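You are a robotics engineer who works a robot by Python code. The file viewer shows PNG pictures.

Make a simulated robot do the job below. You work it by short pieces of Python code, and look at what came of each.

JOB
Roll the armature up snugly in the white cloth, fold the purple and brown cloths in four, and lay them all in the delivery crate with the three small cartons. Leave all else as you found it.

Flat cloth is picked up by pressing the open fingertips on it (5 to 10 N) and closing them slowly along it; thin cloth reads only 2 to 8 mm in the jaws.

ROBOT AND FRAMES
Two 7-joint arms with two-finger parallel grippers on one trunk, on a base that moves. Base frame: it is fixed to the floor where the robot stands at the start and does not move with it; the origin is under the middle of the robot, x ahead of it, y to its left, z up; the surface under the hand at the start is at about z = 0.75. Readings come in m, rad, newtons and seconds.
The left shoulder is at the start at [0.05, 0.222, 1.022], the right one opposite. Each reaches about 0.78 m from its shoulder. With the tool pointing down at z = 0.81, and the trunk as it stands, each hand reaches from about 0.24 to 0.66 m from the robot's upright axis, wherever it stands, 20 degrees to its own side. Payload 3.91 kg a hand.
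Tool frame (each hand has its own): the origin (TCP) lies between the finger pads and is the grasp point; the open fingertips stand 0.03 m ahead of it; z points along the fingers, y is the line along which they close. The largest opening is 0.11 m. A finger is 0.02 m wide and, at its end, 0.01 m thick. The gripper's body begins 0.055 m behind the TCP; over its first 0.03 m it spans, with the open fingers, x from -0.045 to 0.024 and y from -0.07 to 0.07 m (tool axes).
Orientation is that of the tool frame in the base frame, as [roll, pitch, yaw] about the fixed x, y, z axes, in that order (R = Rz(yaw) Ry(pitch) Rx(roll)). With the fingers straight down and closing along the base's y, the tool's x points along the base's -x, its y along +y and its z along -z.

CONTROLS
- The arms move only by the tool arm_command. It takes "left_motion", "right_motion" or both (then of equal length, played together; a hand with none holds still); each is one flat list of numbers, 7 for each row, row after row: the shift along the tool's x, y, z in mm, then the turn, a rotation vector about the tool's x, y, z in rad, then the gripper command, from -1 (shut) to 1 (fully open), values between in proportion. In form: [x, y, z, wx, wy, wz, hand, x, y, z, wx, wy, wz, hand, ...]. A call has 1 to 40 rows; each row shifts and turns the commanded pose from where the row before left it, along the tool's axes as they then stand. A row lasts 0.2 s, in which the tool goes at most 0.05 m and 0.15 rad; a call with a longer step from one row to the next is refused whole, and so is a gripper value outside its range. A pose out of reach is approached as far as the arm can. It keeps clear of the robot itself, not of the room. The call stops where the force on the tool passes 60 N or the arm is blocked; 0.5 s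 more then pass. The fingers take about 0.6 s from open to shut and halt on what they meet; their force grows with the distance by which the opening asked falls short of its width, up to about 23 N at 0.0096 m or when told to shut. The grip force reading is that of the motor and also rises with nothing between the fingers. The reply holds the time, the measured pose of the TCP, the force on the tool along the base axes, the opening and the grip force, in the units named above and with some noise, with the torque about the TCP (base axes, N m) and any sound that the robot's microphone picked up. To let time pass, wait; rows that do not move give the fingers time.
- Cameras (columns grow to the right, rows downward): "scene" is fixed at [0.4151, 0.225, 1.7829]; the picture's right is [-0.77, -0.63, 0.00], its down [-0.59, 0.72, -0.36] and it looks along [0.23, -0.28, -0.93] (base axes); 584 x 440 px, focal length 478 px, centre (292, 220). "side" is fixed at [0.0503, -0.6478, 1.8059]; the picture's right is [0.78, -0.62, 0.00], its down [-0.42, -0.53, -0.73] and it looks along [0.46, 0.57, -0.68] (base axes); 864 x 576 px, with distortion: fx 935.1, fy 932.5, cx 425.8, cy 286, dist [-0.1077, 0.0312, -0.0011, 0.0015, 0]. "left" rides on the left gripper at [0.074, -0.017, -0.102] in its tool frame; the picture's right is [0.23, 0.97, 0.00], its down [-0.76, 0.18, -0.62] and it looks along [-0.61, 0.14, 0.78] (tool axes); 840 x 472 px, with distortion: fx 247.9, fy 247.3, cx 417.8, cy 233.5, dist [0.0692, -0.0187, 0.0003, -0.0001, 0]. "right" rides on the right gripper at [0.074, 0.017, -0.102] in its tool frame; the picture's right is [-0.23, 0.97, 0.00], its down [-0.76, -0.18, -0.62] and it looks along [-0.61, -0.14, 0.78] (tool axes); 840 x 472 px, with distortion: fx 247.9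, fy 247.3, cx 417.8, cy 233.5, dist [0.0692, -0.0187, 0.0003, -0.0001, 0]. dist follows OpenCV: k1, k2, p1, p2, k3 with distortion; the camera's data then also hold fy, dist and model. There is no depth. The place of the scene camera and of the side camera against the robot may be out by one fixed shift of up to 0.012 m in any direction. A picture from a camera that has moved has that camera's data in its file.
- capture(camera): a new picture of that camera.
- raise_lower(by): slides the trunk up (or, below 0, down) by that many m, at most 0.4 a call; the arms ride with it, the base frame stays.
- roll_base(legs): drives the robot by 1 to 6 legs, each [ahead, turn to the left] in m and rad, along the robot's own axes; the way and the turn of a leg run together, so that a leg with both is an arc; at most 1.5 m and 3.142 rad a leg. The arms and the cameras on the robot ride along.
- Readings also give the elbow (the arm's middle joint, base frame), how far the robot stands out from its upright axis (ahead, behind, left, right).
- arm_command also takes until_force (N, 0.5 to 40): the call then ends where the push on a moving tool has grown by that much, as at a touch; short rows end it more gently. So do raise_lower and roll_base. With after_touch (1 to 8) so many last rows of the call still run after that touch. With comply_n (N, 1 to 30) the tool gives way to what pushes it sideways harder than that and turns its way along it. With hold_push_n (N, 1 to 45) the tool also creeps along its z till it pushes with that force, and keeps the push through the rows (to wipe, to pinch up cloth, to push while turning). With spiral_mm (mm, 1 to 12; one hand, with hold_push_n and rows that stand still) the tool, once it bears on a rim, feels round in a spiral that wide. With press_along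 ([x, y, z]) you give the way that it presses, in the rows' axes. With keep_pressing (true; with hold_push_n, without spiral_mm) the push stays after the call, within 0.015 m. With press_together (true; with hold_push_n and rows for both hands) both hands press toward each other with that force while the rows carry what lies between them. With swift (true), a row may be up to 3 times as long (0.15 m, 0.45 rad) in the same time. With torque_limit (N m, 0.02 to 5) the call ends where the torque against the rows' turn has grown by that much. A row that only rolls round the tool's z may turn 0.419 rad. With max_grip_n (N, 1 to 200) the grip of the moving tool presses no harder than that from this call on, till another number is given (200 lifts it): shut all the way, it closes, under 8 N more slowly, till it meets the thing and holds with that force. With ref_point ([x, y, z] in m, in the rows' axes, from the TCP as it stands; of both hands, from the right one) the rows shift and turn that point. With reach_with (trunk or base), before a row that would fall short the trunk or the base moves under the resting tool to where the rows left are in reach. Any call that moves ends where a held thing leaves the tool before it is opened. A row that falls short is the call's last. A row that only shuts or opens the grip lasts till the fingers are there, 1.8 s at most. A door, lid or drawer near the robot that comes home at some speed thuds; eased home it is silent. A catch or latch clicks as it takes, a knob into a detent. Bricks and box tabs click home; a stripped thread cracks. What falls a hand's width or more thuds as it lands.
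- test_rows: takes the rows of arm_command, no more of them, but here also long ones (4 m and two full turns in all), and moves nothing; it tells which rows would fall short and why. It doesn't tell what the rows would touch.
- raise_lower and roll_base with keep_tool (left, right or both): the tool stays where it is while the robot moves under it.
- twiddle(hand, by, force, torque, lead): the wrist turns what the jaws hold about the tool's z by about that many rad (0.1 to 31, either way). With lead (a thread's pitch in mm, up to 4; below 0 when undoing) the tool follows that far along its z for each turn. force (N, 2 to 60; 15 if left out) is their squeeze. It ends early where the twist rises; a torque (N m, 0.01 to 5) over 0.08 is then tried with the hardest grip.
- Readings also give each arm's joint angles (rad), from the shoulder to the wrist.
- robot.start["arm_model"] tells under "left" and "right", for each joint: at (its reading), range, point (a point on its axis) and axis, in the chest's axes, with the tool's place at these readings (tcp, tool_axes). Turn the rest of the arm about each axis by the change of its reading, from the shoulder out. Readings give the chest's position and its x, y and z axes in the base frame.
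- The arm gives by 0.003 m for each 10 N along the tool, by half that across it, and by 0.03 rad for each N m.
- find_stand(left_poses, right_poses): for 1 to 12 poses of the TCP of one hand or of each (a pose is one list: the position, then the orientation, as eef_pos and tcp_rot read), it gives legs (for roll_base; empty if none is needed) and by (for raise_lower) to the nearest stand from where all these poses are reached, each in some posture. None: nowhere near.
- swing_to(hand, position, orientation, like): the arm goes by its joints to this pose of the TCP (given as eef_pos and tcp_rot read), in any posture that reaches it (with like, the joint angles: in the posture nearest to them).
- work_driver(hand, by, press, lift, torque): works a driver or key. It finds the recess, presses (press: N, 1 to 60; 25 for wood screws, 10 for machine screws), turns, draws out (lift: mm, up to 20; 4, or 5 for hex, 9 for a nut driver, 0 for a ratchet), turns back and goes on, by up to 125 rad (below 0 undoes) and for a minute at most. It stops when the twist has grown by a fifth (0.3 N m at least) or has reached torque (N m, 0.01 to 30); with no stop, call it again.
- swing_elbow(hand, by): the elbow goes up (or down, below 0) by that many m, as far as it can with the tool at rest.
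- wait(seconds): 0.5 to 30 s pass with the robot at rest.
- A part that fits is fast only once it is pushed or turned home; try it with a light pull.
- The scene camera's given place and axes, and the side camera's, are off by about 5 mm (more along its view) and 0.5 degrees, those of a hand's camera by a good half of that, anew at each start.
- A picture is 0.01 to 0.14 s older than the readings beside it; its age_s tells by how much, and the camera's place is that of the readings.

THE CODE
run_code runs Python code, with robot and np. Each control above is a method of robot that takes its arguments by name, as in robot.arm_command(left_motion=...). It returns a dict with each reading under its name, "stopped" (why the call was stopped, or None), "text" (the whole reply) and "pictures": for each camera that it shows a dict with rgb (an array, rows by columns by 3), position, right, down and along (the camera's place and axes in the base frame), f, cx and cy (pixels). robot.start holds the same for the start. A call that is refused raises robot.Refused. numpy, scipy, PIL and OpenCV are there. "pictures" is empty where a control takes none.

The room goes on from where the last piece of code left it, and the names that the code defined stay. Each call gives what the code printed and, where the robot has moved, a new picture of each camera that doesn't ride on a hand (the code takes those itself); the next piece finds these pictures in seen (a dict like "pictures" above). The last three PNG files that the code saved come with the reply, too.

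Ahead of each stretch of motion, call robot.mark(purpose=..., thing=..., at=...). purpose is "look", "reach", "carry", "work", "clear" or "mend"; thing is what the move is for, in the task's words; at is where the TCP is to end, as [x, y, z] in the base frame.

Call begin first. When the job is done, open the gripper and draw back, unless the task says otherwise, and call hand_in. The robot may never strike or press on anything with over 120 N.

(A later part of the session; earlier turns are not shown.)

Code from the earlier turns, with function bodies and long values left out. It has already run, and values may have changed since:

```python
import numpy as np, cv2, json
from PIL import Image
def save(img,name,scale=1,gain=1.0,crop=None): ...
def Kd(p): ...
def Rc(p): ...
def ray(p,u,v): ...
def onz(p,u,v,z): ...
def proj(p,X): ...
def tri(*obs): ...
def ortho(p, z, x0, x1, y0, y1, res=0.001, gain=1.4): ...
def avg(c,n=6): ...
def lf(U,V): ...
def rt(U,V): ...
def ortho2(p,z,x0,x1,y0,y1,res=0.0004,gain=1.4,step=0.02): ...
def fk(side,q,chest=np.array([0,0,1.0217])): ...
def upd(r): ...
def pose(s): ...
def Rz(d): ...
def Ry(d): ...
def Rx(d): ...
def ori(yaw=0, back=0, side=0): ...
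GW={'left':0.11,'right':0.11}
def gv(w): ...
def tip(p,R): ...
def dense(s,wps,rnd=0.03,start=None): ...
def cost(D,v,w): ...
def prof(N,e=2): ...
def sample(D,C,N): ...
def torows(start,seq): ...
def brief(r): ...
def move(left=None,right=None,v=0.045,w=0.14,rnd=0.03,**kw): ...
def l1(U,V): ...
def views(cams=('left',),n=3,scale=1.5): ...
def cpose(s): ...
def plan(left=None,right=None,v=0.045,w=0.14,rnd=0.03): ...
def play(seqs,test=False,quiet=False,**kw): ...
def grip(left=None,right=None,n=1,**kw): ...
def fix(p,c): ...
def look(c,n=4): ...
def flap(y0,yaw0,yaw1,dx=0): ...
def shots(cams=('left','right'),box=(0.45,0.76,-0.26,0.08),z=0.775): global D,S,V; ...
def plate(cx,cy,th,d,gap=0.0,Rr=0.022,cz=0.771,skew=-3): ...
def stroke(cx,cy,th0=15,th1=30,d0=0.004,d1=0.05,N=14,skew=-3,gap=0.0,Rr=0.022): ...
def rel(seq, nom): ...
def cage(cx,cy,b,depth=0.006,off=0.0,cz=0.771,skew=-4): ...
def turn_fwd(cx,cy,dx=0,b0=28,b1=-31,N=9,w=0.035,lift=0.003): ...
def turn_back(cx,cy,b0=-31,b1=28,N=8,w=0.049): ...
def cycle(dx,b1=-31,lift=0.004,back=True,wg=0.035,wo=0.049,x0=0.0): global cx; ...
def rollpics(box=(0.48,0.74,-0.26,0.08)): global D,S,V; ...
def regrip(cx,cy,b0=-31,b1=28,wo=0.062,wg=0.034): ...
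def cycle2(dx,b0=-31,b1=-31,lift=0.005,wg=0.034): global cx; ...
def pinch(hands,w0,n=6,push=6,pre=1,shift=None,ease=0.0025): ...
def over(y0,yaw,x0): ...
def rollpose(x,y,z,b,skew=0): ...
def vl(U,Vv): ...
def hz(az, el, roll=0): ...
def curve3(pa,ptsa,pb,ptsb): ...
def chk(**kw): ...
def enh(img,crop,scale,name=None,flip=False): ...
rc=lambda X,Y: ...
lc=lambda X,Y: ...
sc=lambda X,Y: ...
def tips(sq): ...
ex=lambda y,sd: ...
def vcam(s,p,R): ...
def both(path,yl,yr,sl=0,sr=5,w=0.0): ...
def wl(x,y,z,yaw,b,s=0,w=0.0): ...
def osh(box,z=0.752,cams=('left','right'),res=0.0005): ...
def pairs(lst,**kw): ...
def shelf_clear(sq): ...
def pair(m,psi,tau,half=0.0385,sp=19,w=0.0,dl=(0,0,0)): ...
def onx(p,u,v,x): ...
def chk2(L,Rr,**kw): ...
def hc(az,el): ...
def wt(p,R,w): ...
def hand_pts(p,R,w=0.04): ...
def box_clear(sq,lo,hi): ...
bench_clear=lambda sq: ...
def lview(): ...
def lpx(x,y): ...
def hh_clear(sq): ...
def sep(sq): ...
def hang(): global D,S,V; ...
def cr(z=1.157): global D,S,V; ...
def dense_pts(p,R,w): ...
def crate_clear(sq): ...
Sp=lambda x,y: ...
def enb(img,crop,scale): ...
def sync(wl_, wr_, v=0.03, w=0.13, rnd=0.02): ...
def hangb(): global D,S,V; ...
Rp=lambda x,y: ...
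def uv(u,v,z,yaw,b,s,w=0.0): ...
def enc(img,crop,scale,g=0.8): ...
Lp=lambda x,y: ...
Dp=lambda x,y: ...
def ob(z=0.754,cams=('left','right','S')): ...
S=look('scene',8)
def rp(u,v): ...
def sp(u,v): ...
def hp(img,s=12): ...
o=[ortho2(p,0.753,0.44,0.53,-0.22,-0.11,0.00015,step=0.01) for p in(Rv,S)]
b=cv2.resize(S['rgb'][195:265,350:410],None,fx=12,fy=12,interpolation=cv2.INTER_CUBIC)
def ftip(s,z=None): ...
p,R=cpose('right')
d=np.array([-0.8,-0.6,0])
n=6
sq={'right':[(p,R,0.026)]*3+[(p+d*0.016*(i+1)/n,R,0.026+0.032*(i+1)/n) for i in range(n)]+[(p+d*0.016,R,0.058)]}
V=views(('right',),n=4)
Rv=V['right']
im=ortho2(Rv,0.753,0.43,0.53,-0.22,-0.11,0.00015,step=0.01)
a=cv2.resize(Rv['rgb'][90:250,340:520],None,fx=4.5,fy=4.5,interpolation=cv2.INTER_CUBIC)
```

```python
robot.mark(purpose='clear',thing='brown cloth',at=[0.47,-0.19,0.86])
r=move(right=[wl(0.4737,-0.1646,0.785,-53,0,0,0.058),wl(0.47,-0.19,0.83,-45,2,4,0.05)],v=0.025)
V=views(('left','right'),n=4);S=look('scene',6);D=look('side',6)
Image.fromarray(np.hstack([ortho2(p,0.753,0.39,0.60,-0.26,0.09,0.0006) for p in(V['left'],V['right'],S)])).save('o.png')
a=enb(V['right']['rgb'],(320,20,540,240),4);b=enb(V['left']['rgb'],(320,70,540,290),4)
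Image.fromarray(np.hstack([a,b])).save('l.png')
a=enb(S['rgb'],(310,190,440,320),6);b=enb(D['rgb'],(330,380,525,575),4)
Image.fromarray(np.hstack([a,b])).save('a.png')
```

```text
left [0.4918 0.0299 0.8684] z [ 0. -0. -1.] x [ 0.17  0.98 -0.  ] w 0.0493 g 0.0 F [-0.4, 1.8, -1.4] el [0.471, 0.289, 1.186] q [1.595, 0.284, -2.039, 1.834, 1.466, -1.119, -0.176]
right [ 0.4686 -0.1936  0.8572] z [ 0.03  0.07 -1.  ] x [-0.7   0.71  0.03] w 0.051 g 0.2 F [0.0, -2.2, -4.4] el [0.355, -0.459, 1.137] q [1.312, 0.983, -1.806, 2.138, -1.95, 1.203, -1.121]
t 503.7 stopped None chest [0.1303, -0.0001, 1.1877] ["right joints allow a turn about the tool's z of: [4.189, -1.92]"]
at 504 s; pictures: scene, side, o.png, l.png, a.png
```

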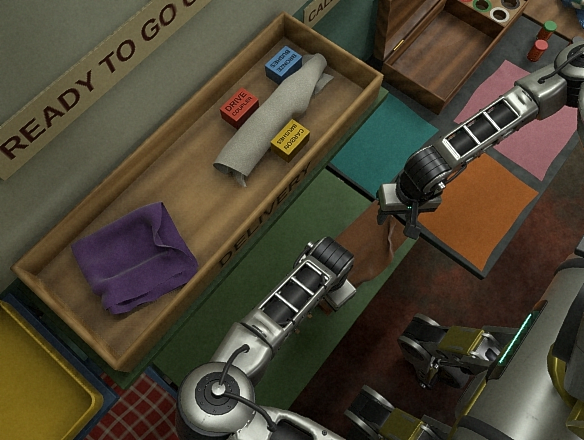

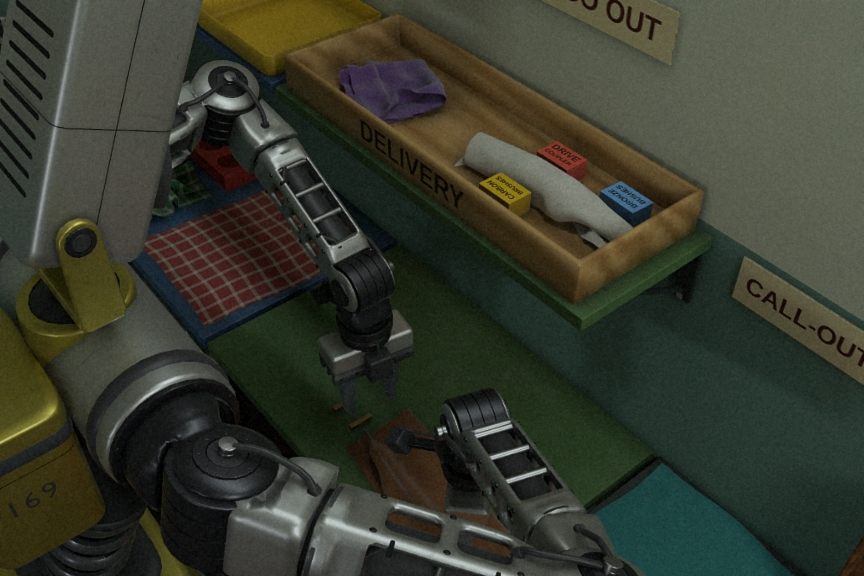

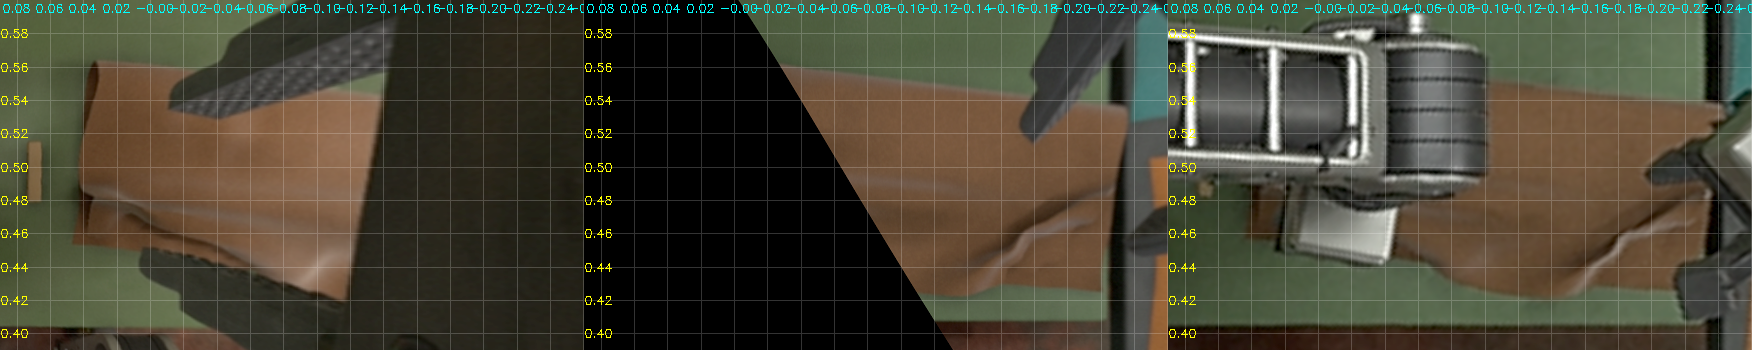

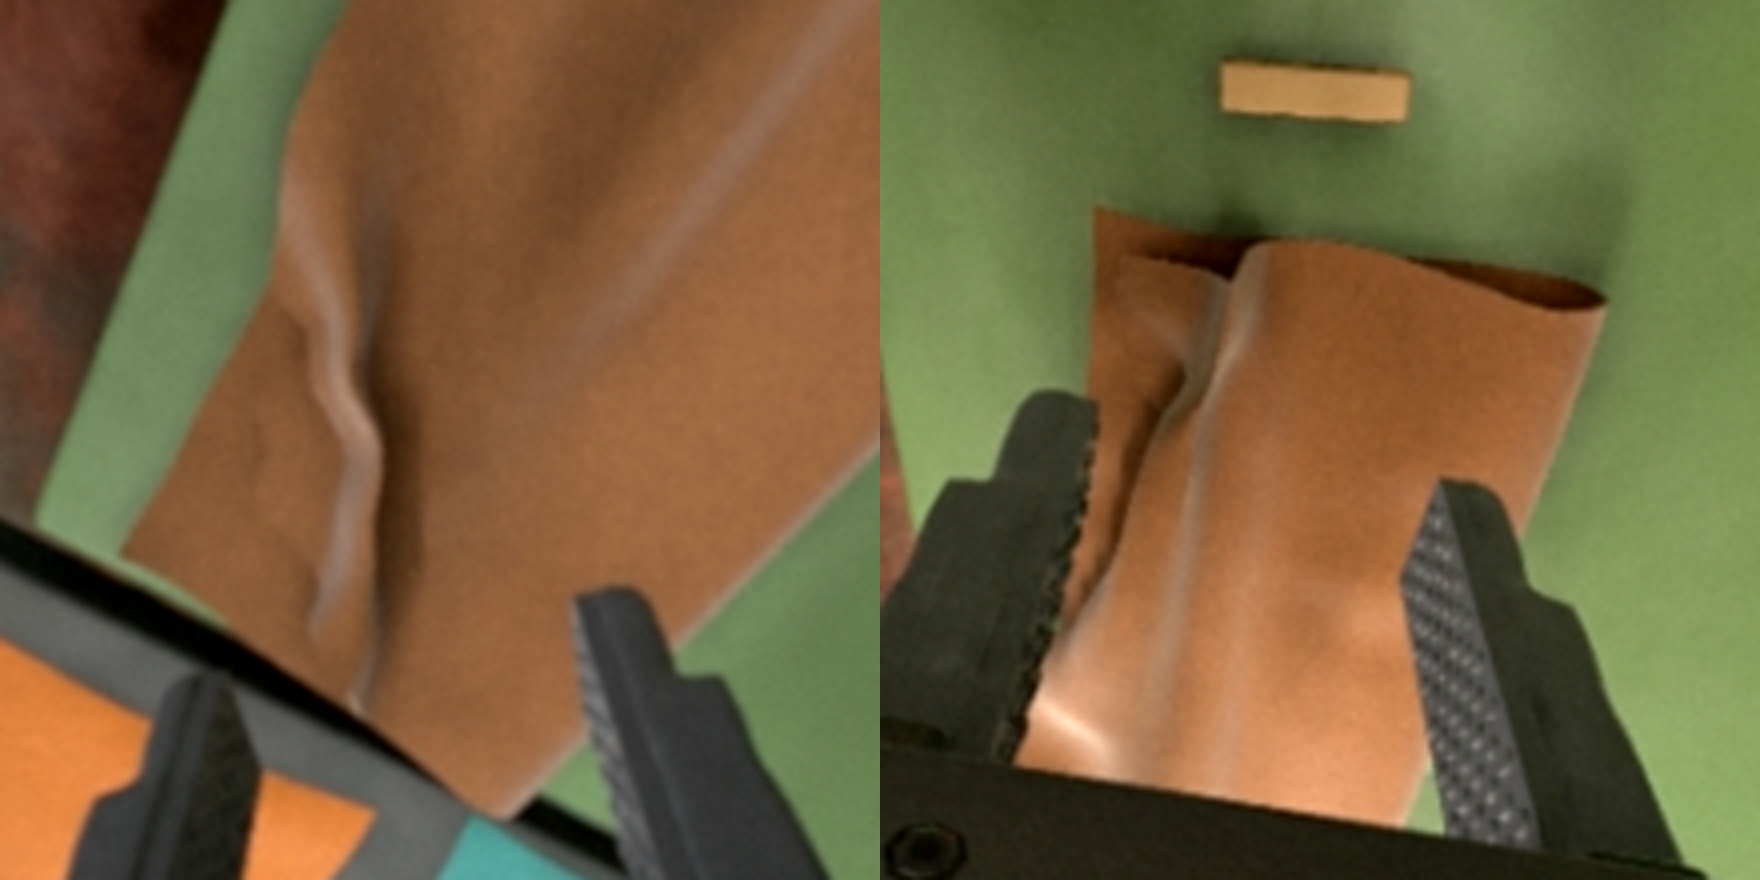

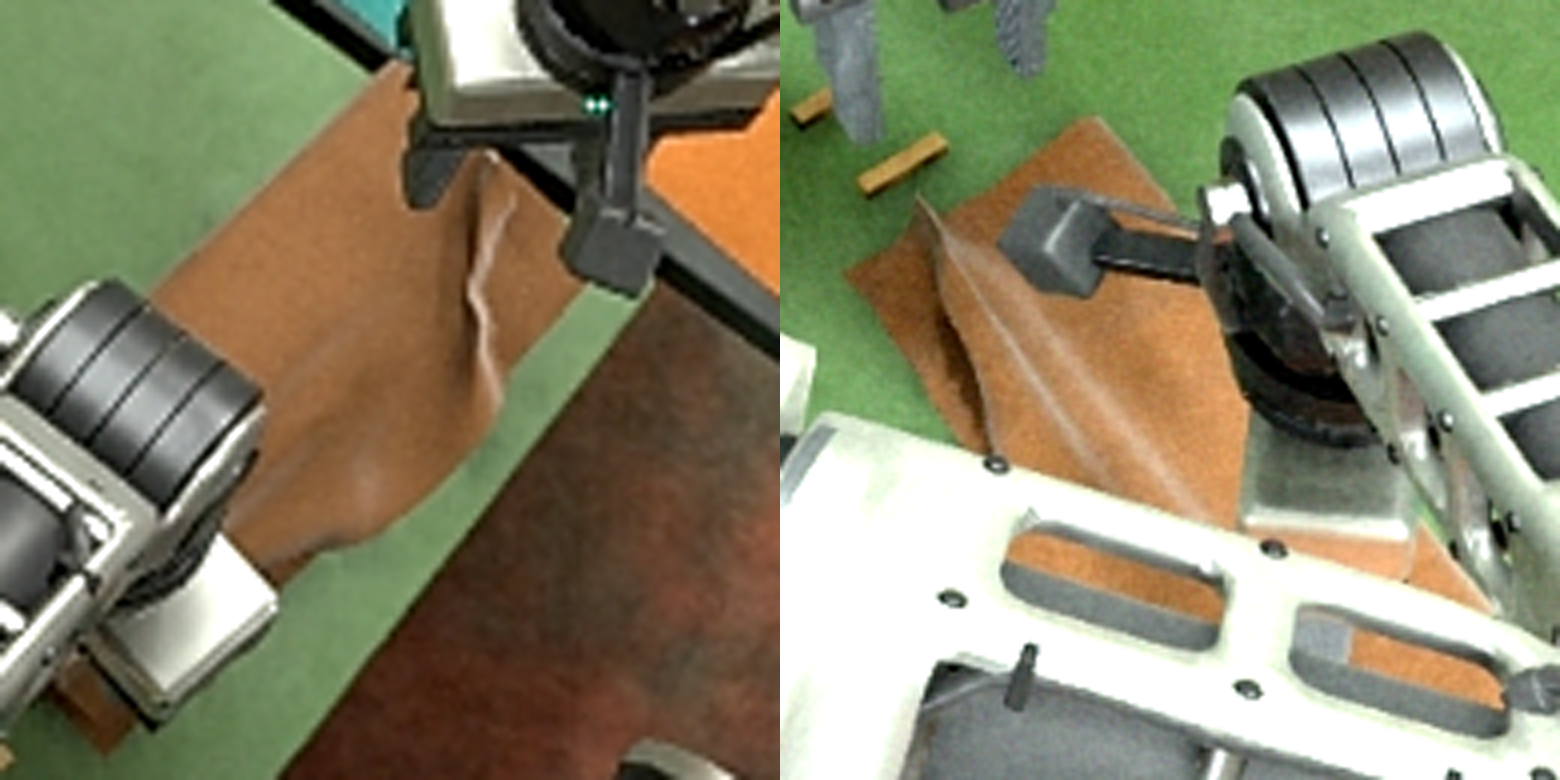

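```python
L=[wl(0.494,-0.04,0.835,-45,0,0,0.065),wl(0.494,-0.091,0.79,-5.5,0,0,0.07)]
Rr=[wl(0.455,-0.25,0.86,-30,6,10,0.05),wl(0.44,-0.29,0.885,-15,10,12,0.05)]
sq=sync(L,Rr,v=0.03,w=0.14)
print(len(sq['left']),hh_clear(sq),shelf_clear(sq));t=play(sq,test=True)
```

```text
14 0.072 {'left': np.float64(0.049), 'right': np.float64(0.08)}
14 rows: every row is in reach
at 504 s; pictures: scene, side
```

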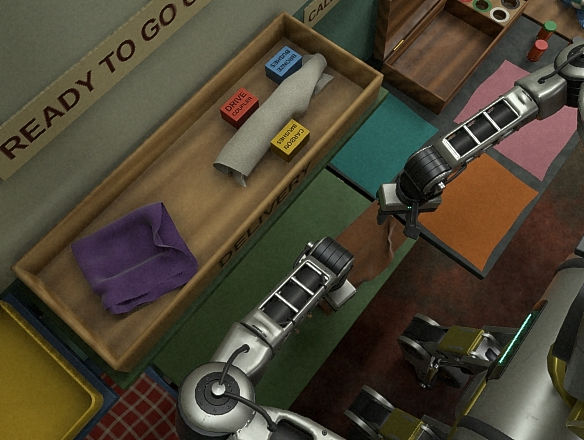

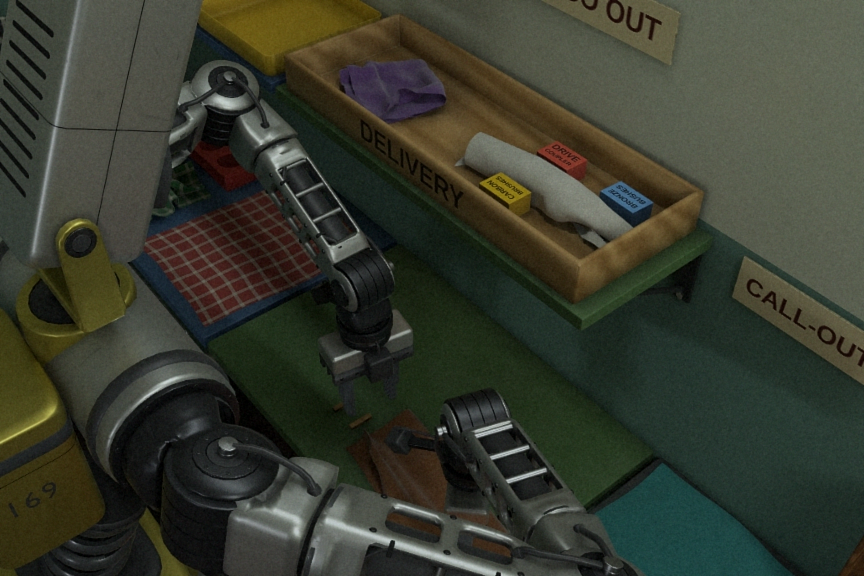

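```python
robot.mark(purpose='reach',thing='brown cloth',at=[0.494,-0.091,0.784])
r=play(sq)
V=views(('left','right'),n=4);S=look('scene',6);D=look('side',6)
ims=[]
for p in(V['left'],V['right'],S):
    im=ortho2(p,0.754,0.39,0.60,-0.26,0.09,0.0006)
    for q in ftip('left'):
        cv2.polylines(im,[np.array([[(0.09-y)/0.0006,(0.60-x)/0.0006] for x,y,_ in q]).astype(np.int32)],True,(0,0,255),1)
    ims.append(im)
Image.fromarray(np.hstack(ims)).save('o.png')
save(V['left']['rgb'][0:320,120:740],'l.png',2.0,1.5)
```

```text
left [ 0.4943 -0.0915  0.8183] z [-0.  0. -1.] x [-1.   0.1  0. ] w 0.0684 g 0.1 F [-1.8, 1.4, 0.0] el [0.467, 0.171, 1.125] q [1.381, -0.112, -1.974, 1.367, 1.454, -1.166, 1.443]
right [ 0.4345 -0.297   0.9116] z [ 0.17  0.21 -0.96] x [-0.95  0.29 -0.11] w 0.051 g 0.0 F [0.1, -0.7, -0.6] el [0.197, -0.52, 1.18] q [1.372, 1.578, -1.768, 2.339, -1.831, 1.018, -2.063]
t 506.9 stopped None chest [0.1303, -0.0001, 1.1877] ["left joints allow a turn about the tool's z of: [4.363, -1.571]", "right joints allow a turn about the tool's z of: [5.061, -0.873]"]
at 507 s; pictures: scene, side, o.png, l.png
```

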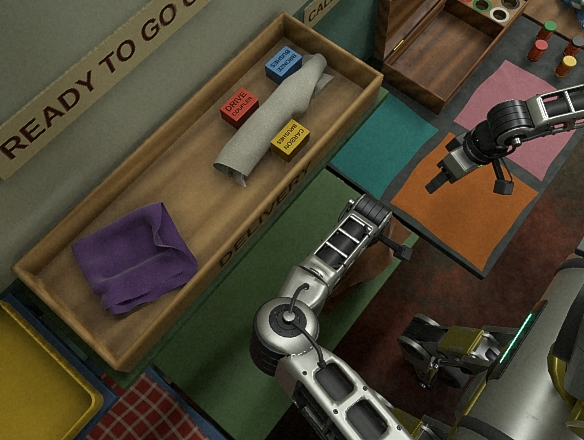

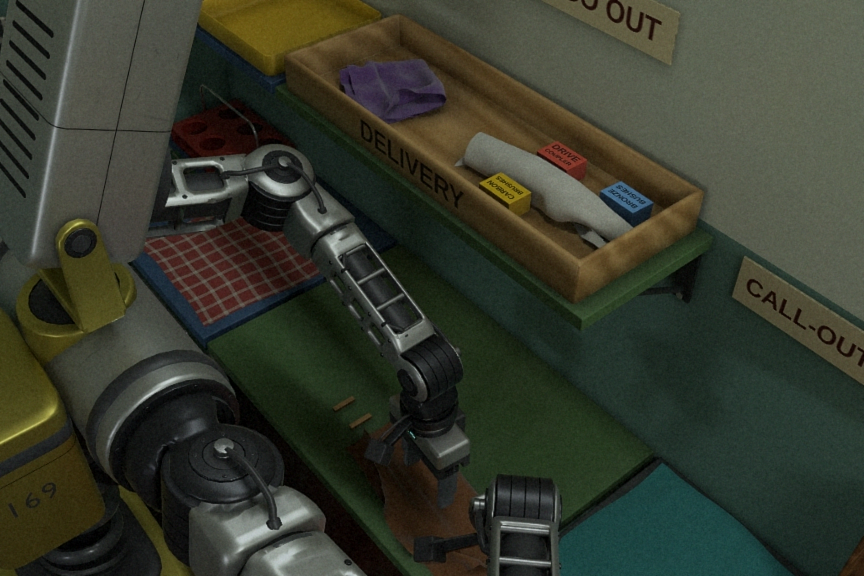

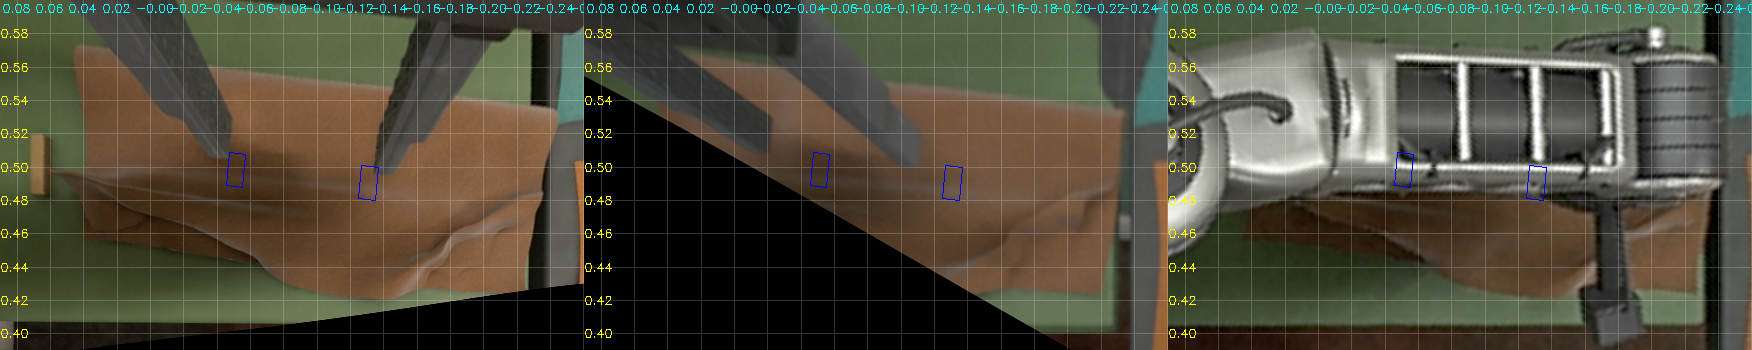

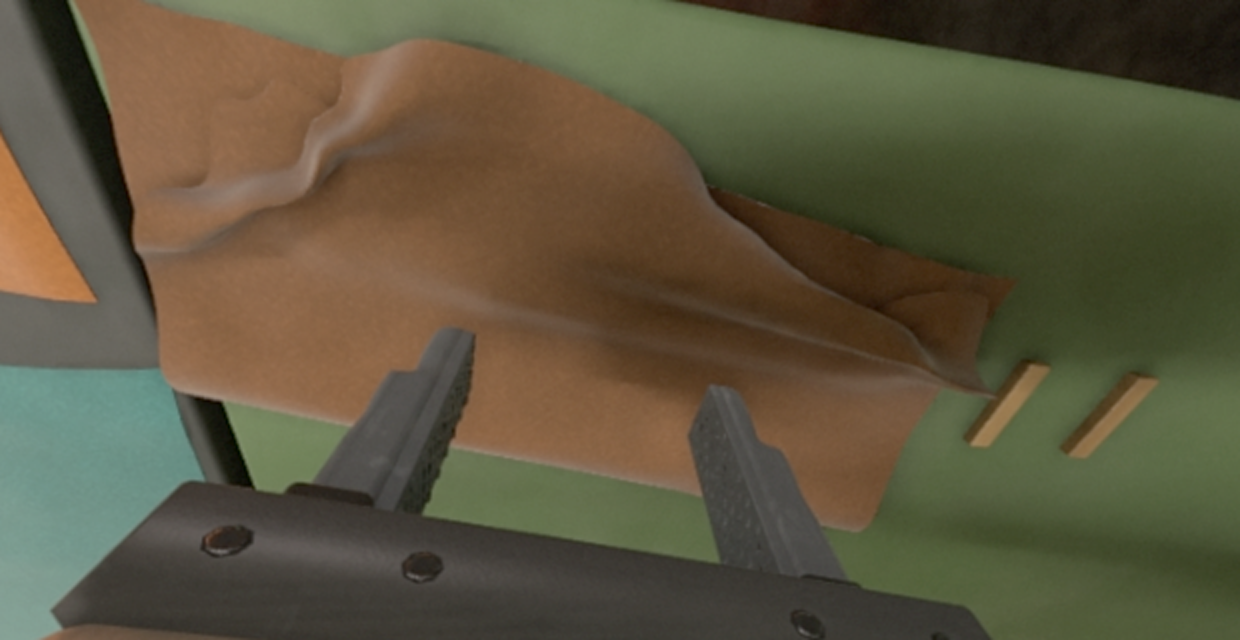

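```python
r=move(left=[wl(0.4935,-0.092,0.7555,-5.8,0,0,0.07)],v=0.014)
robot.mark(purpose='work',thing='brown cloth',at=[0.4935,-0.092,0.784])
r=pinch(['left'],0.07,n=10,push=8,pre=2)
V=views(('left','right'),n=4);S=look('scene',6);D=look('side',6)
Image.fromarray(np.hstack([ortho2(p,0.754,0.39,0.60,-0.26,0.09,0.0006) for p in(V['left'],V['right'],S)])).save('o.png')
save(np.vstack([V['left']['rgb'][0:320,120:740],V['right']['rgb'][0:320,120:740]]),'l.png',1.7,1.5)
```

```text
left [ 0.4936 -0.092   0.7839] z [-0.  0. -1.] x [-1.   0.1  0. ] w 0.0684 g 0.0 F [-1.7, -1.2, 0.2] el [0.46, 0.164, 1.102] q [1.302, -0.134, -2.007, 1.285, 1.412, -1.122, 1.414]
right [ 0.4345 -0.2967  0.9114] z [ 0.17  0.21 -0.96] x [-0.95  0.3  -0.11] w 0.051 g 0.0 F [0.0, -0.7, -0.6] el [0.197, -0.52, 1.18] q [1.37, 1.576, -1.768, 2.339, -1.831, 1.019, -2.061]
t 508.4 stopped None chest [0.1304, 0.0, 1.1877] ["left joints allow a turn about the tool's z of: [4.363, -1.571]"]
left [ 0.4939 -0.0921  0.7818] z [ 0. -0. -1.] x [-0.99  0.1  -0.  ] w 0.009 g 19.8 F [-0.4, -0.9, 8.2] el [0.46, 0.164, 1.1] q [1.295, -0.136, -2.009, 1.279, 1.4, -1.121, 1.414]
right [ 0.4342 -0.2966  0.9115] z [ 0.17  0.21 -0.96] x [-0.95  0.3  -0.11] w 0.051 g 0.1 F [0.6, -1.4, -0.3] el [0.197, -0.52, 1.18] q [1.37, 1.576, -1.768, 2.339, -1.831, 1.018, -2.061]
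t 511.3 stopped None chest [0.13, 0.0003, 1.1877] ["left joints allow a turn about the tool's z of: [4.363, -1.571]"]
left [ 0.4937 -0.092   0.7819] z [ 0.  0. -1.] x [-0.99  0.1  -0.  ] w 0.0087 g 19.8 F [0.3, -1.4, 2.4] el [0.46, 0.164, 1.1] q [1.297, -0.134, -2.007, 1.283, 1.4, -1.122, 1.415]
right [ 0.4345 -0.2967  0.9114] z [ 0.17  0.21 -0.96] x [-0.95  0.3  -0.11] w 0.051 g 0.1 F [0.5, -0.6, -0.9] el [0.197, -0.52, 1.18] q [1.37, 1.578, -1.768, 2.339, -1.831, 1.019, -2.061]
t 512.0 stopped None chest [0.1304, 0.0, 1.1876] ["left joints allow a turn about the tool's z of: [4.363, -1.571]"]
at 512 s; pictures: scene, side, o.png, l.png
```

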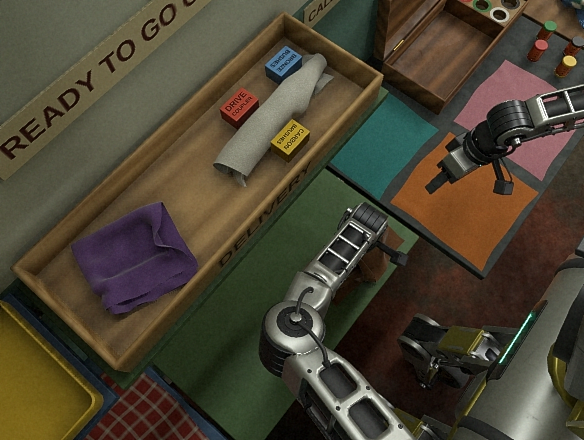

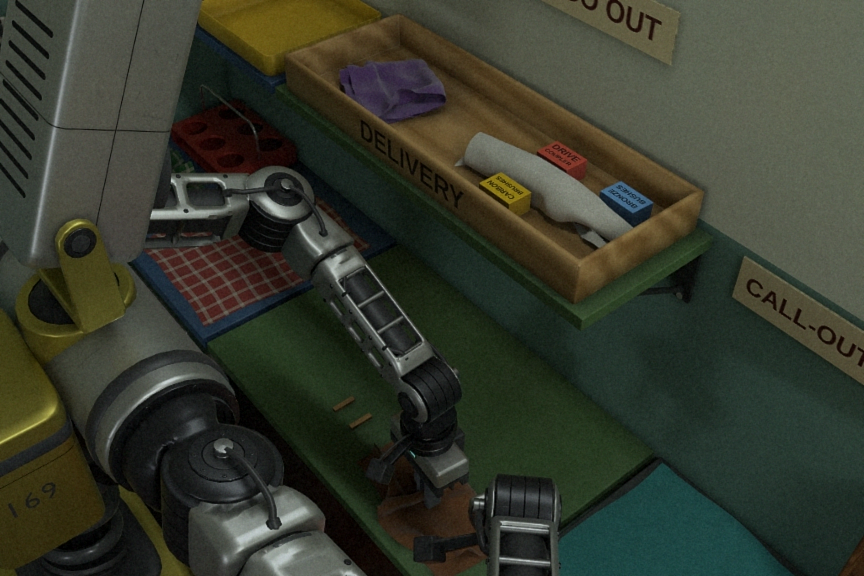

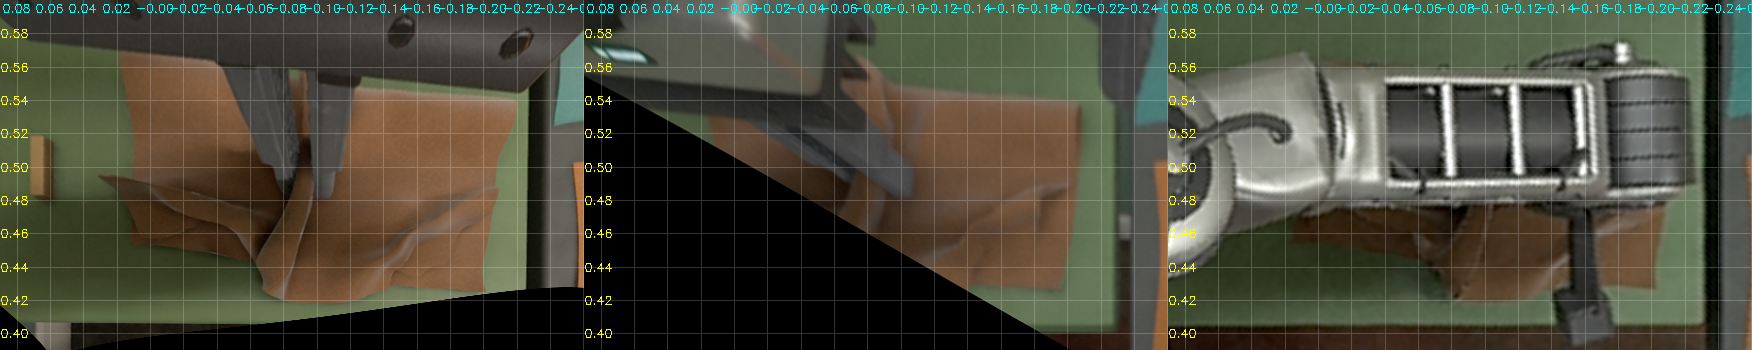

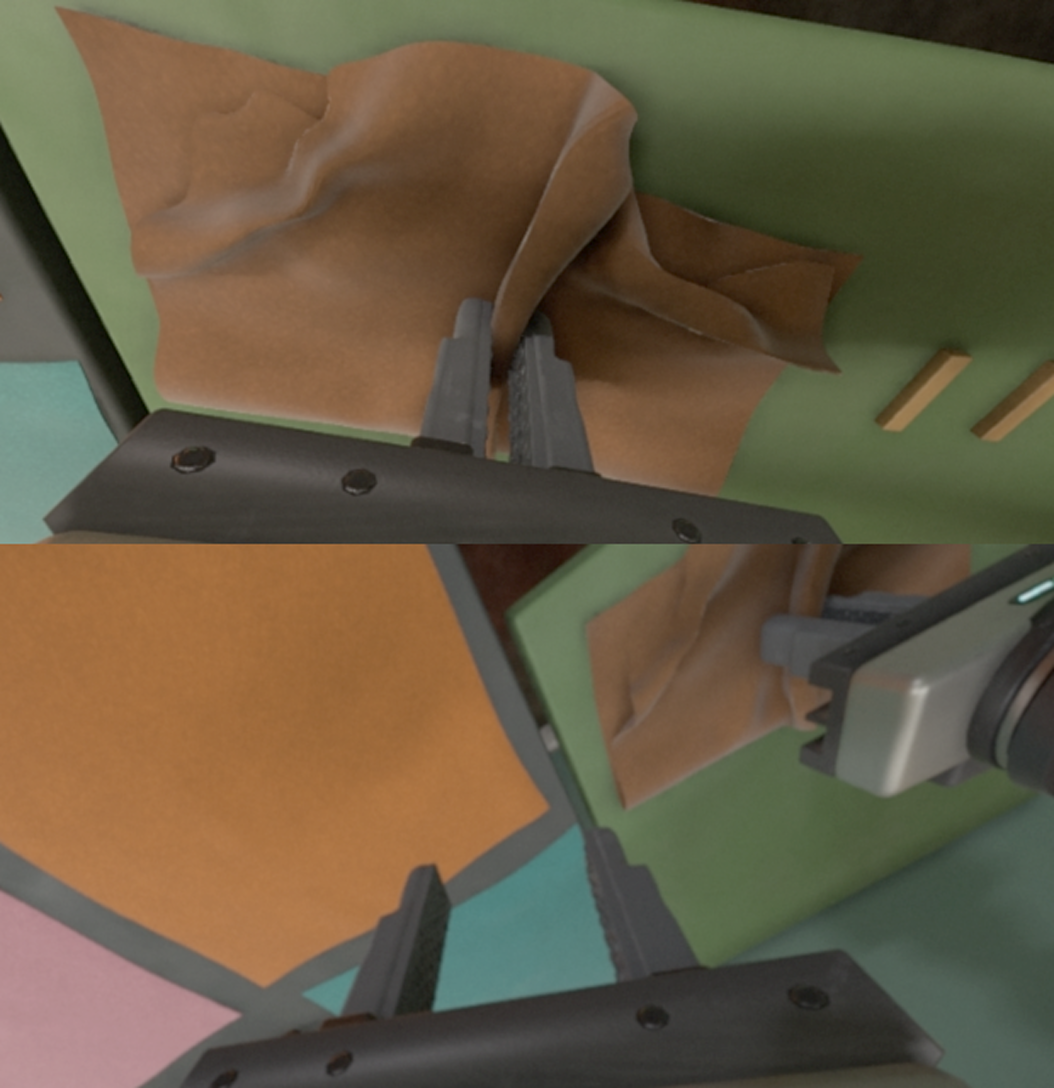

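```python
robot.mark(purpose='work',thing='brown cloth',at=[0.485,-0.085,0.955])
sq=plan(left=[wl(0.4935,-0.092,0.86,-5.8,0,0,0),wl(0.487,-0.085,0.925,-4,2,0,0)],v=0.014)
print(len(sq['left']),shelf_clear(sq),hh_clear(sq))
r=play(sq)
def hb():
    global V,S,D
    V=views(('left','right'),n=3);S=look('scene',3);D=look('side',6)
    p,R=pose('left');c=p+0.03*R[:,2]-[0,0,0.06]
    def cropat(P,h,sc):
        u,v=proj(P,c)[0];H,W=P['rgb'].shape[:2];u=int(np.clip(u,h,W-h));v=int(np.clip(v,h,H-h))
        return enb(P['rgb'],(u-h,v-h,u+h,v+h),sc)
    Image.fromarray(np.hstack([cropat(V['left'],100,3.6),cropat(V['right'],120,3)])).save('l.png')
    Image.fromarray(np.hstack([cropat(S,60,6),cropat(D,90,4)])).save('a.png')
hb()
```

```text
15 {'left': np.float64(0.035)} 0.083
left [ 0.4864 -0.0856  0.9544] z [ 0.02  0.   -1.  ] x [-1.    0.07 -0.02] w 0.0087 g 19.2 F [-1.0, -0.2, -2.0] el [0.477, 0.197, 1.202] q [1.627, -0.019, -1.773, 1.616, 1.592, -1.37, 1.564]
right [ 0.4345 -0.2967  0.9113] z [ 0.17  0.21 -0.96] x [-0.95  0.3  -0.1 ] w 0.051 g 0.1 F [0.4, -0.3, -0.7] el [0.198, -0.52, 1.182] q [1.367, 1.574, -1.772, 2.335, -1.836, 1.012, -2.059]
t 515.4 stopped None chest [0.1304, -0.0, 1.1897] ["left joints allow a turn about the tool's z of: [4.538, -1.396]"]
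at 516 s; pictures: scene, side, l.png, a.png
```

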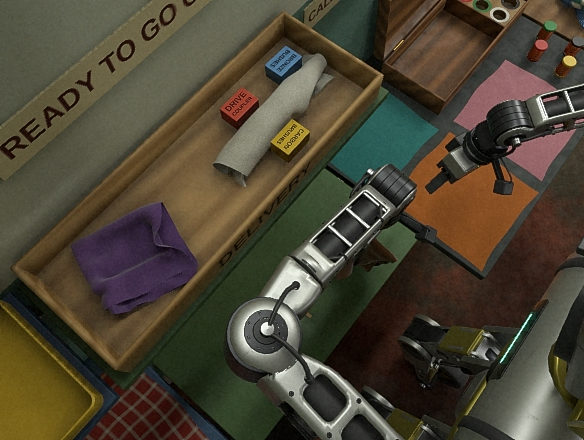

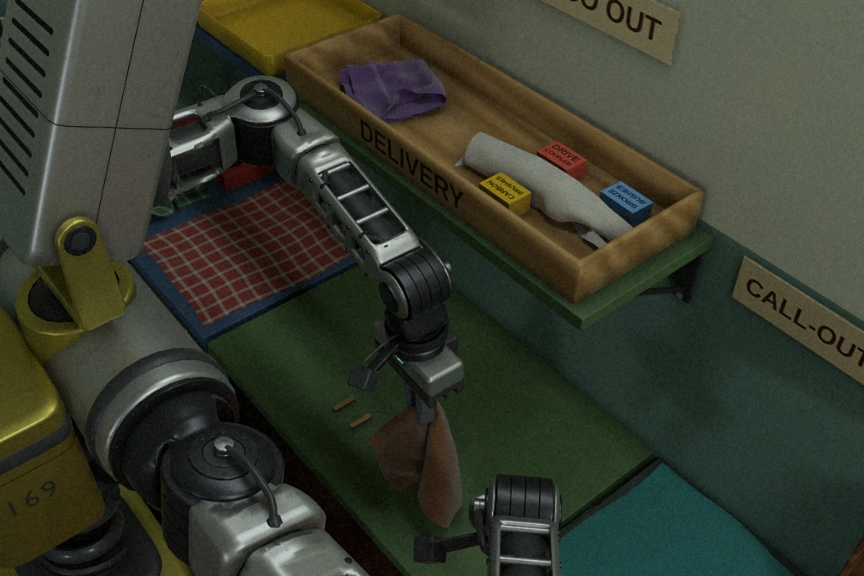

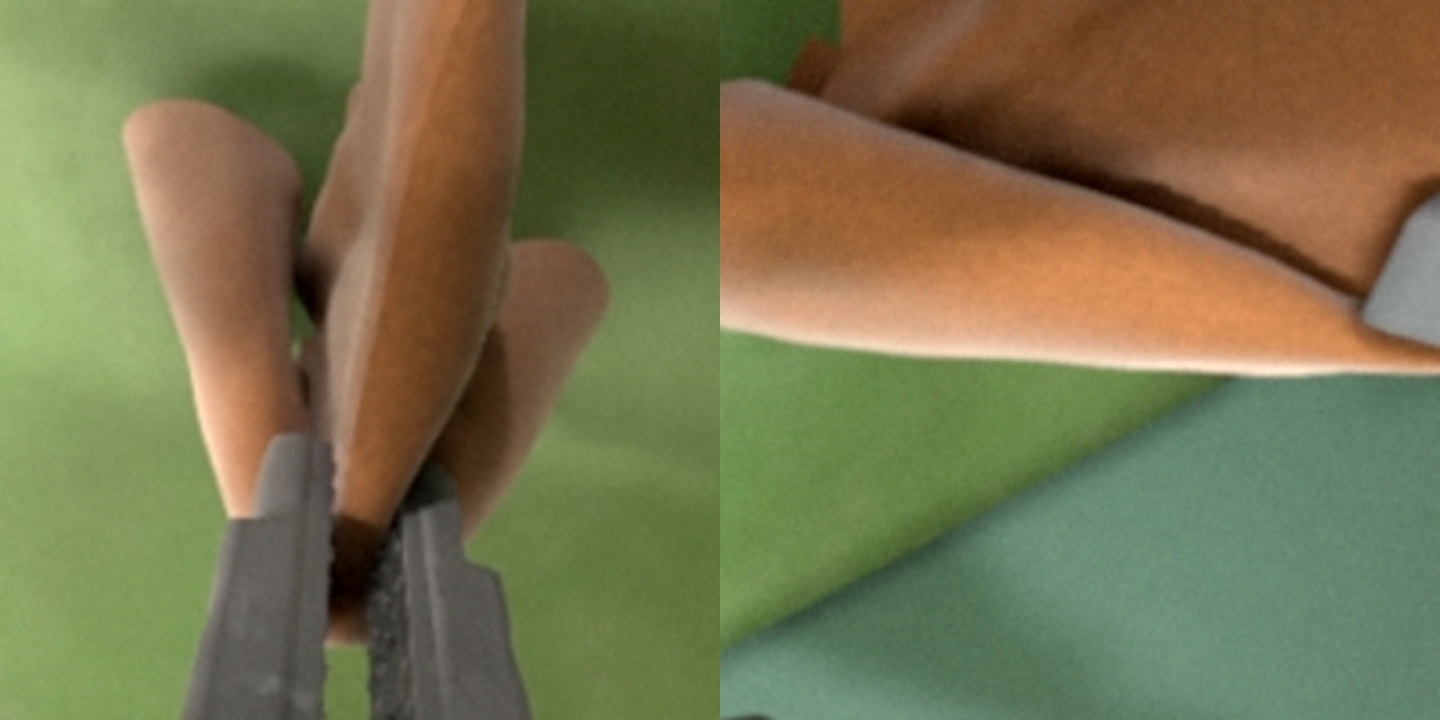

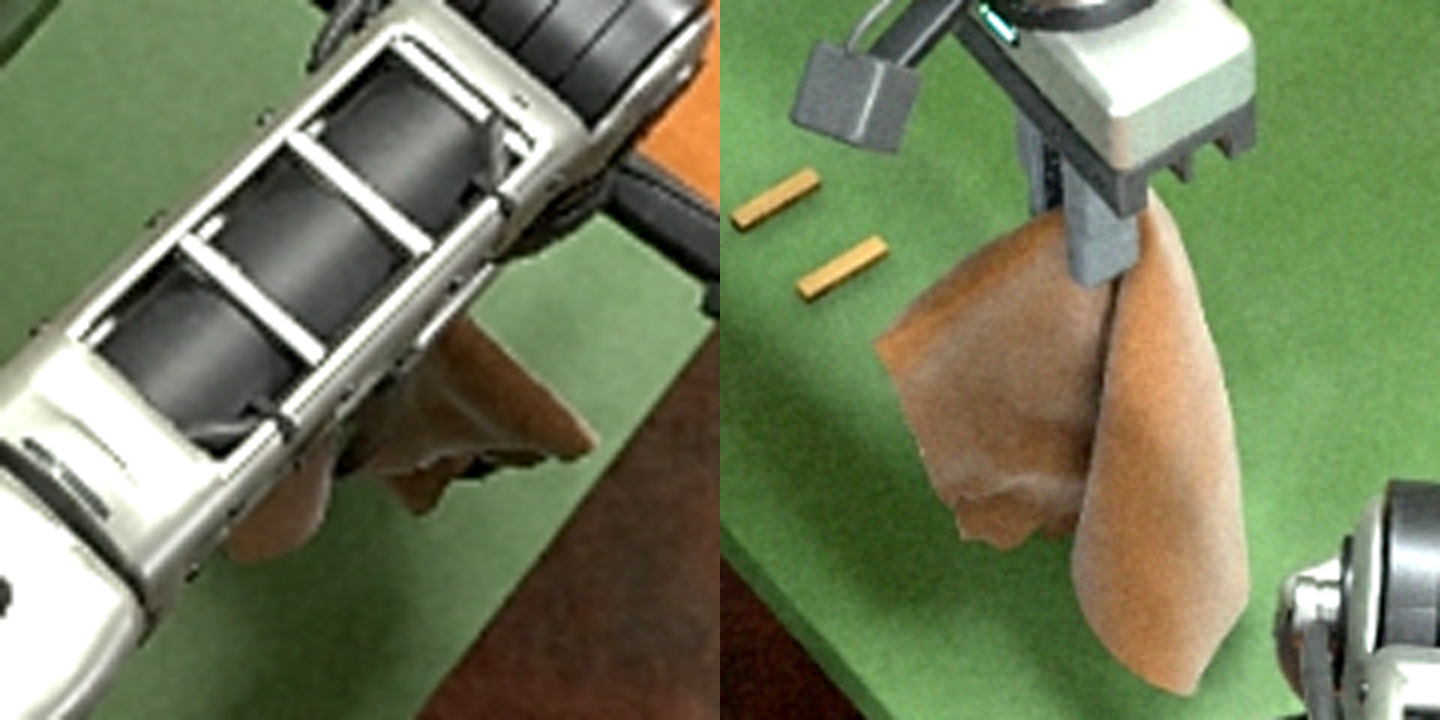

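```python
def orz(az,lean): return Rz(az)@ori(-90,0,lean)
def wz(t,az,lean,w=0.0):
    R=orz(az,lean);return (tip(tuple(t),R),R,w)
for al in(10,25,40):
  for c in([0.47,-0.02,0.99],[0.47,0.03,1.02]):
    c=np.array(c);f=np.array([np.sin(np.radians(al)),np.cos(np.radians(al)),0])
    Rr=[wz(c-0.16*f+[0,0,-0.04],-al,75,0.05),wz(c-0.02*f+[0,0,-0.035],-al,95,0.05),wz(c-0.04*f+[0,0,0.005],-al,40,0.0)]
    print(al,c,chk(right=Rr))
```

```text
10 [ 0.47 -0.02  0.99] 25 rows: right hand would fall short: row 22, 23, 24, 25 (row 22: the arm would meet the other arm; short by 0.008 m and 0.105 rad; the last pose is in reach with the trunk moved by -0.2 m; with reach_with the robot looks for a place from which the rows are in reach)
10 [0.47 0.03 1.02] 25 rows: right hand would fall short: row 19, 20, 21, 22, 23, 24, 25 (row 19: the arm would meet the other arm; short by 0.005 m and 0.07 rad; the last pose is in reach with the trunk moved by -0.2 m; with reach_with the robot looks for a place from which the rows are in reach)
25 [ 0.47 -0.02  0.99] 26 rows: right hand would fall short: row 24, 25, 26 (row 24: the arm would meet the other arm; short by 0.009 m and 0.122 rad; the last pose is in reach with the trunk moved by -0.2 m; with reach_with the robot looks for a place from which the rows are in reach)
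25 [0.47 0.03 1.02] 26 rows: right hand would fall short: row 21, 22, 23, 24, 25, 26 (row 21: the arm would meet the other arm; short by 0.004 m and 0.052 rad; the last pose is in reach with the trunk moved by -0.2 m; with reach_with the robot looks for a place from which the rows are in reach)
40 [ 0.47 -0.02  0.99] 27 rows: right hand would fall short: row 15, 16, 17, 18, 19, 20, 21, 22, 23, 24, 25, 26, 27 (row 15: joint 3, 4 at its end (1 is at the shoulder); short by 0.006 m and 0.052 rad; the last pose is in reach with the trunk moved by -0.2 m; with reach_with the robot looks for a place from which the rows are in reach)
40 [0.47 0.03 1.02] 27 rows: right hand would fall short: row 11, 12, 13, 14, 15, 16, 23, 24, 25, 26, 27 (row 11: joint 4 at its end (1 is at the shoulder); short by 0.008 m and 0.07 rad; the last pose is in reach with the trunk moved by -0.2 m; with reach_with the robot looks for a place from which the rows are in reach)
at 516 s; pictures: scene, side
```

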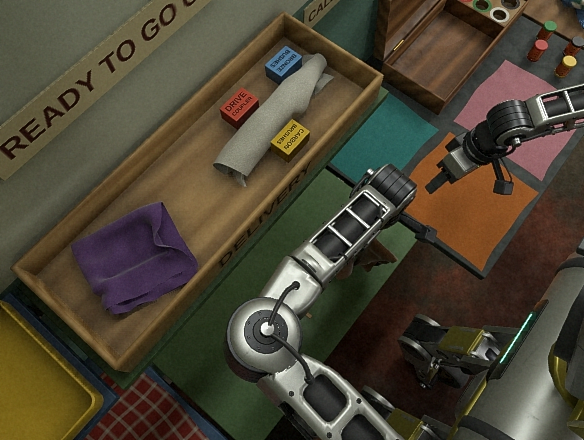

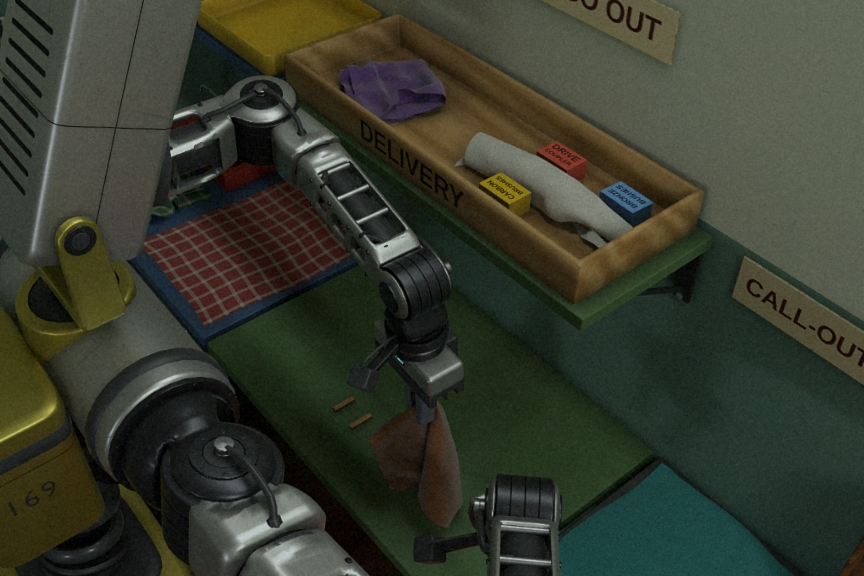

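```python
al=20;c0=np.array([0.475,0.0,0.985]);f=np.array([np.sin(np.radians(al)),np.cos(np.radians(al)),0])
L=[wl(0.48,-0.04,0.96,-55,0,0,0),wl(*c0,-90-al,0,0,0)]
Rr=[wl(0.43,-0.22,0.92,-60,12,45,0.05),wz(c0-0.10*f+[0,0,-0.035],-al,85,0.05)]
sq=sync(L,Rr,v=0.03,w=0.14)
print(len(sq['left']),hh_clear(sq),shelf_clear(sq),bench_clear(sq));t=play(sq,test=True)
```

```text
17 0.091 {'left': np.float64(0.018), 'right': np.float64(0.129)} {'left': 0.257, 'right': 0.159}
17 rows: every row is in reach
at 516 s; pictures: scene, side
```

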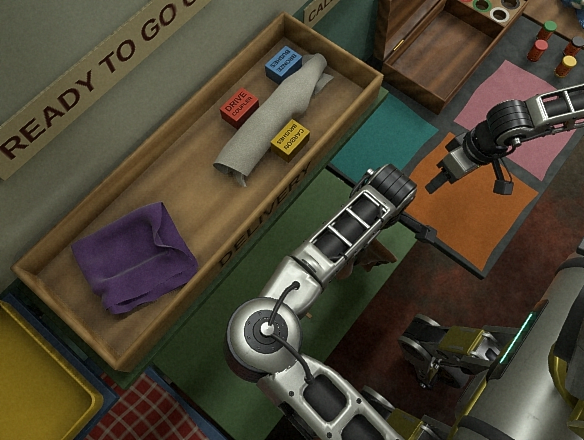

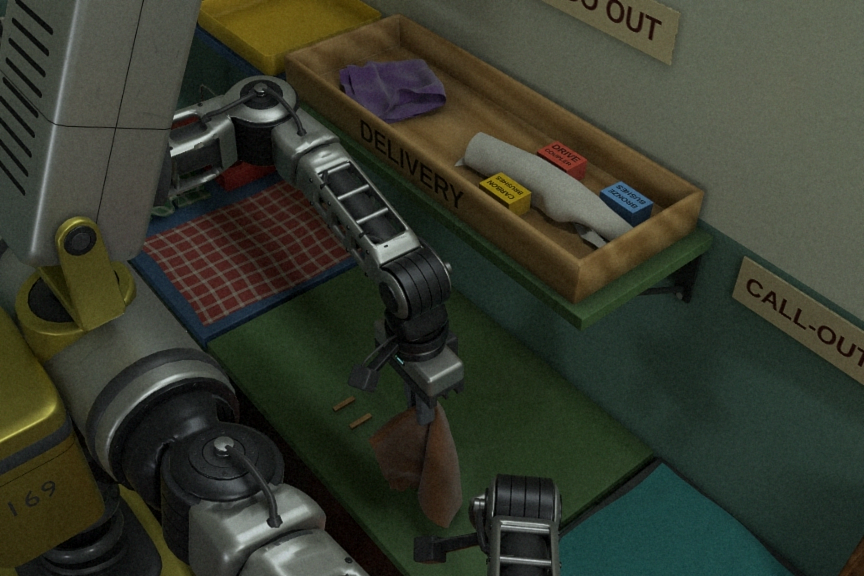

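```python
al=18;c0=np.array([0.458,0.0,0.975]);f=np.array([np.sin(np.radians(al)),np.cos(np.radians(al)),0])
L=[wl(0.468,-0.04,0.952,-55,0,0,0),wl(*c0,-90-al,0,0,0)]
Rr=[wl(0.43,-0.22,0.915,-60,12,45,0.05),wz(c0-0.10*f+[0,0,-0.035],-al,85,0.05)]
sq=sync(L,Rr,v=0.03,w=0.13)
print(len(sq['left']),hh_clear(sq),shelf_clear(sq),bench_clear(sq));t=play(sq,test=True)
if 'every row' in t['text']:
    robot.mark(purpose='mend',thing='brown cloth',at=[float(x) for x in Rr[-1][0]])
    r=play(sq);hb()
```

```text
18 0.09 {'left': np.float64(0.034), 'right': np.float64(0.129)} {'left': 0.256, 'right': 0.149}
18 rows: every row is in reach
left [ 4.5850e-01 -5.0000e-04  1.0041e+00] z [ 0.  0. -1.] x [0.31 0.95 0.  ] w 0.0081 g 17.9 F [-0.3, 0.4, -1.4] el [0.47, 0.286, 1.223] q [1.698, 0.283, -1.67, 1.972, 1.66, -1.468, -0.204]
right [ 0.4195 -0.1242  0.9398] z [ 0.31  0.95 -0.09] x [0.03 0.08 1.  ] w 0.051 g 0.1 F [-0.4, -3.4, 0.5] el [0.251, -0.506, 1.132] q [0.977, 1.326, -1.918, 2.19, 0.579, 0.522, -2.95]
t 520.1 stopped None chest [0.1305, -0.0, 1.1877] ["left joints allow a turn about the tool's z of: [2.793, -3.84]", "right joints allow a turn about the tool's z of: [6.109, -1.571]"]
at 521 s; pictures: scene, side, l.png, a.png
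```

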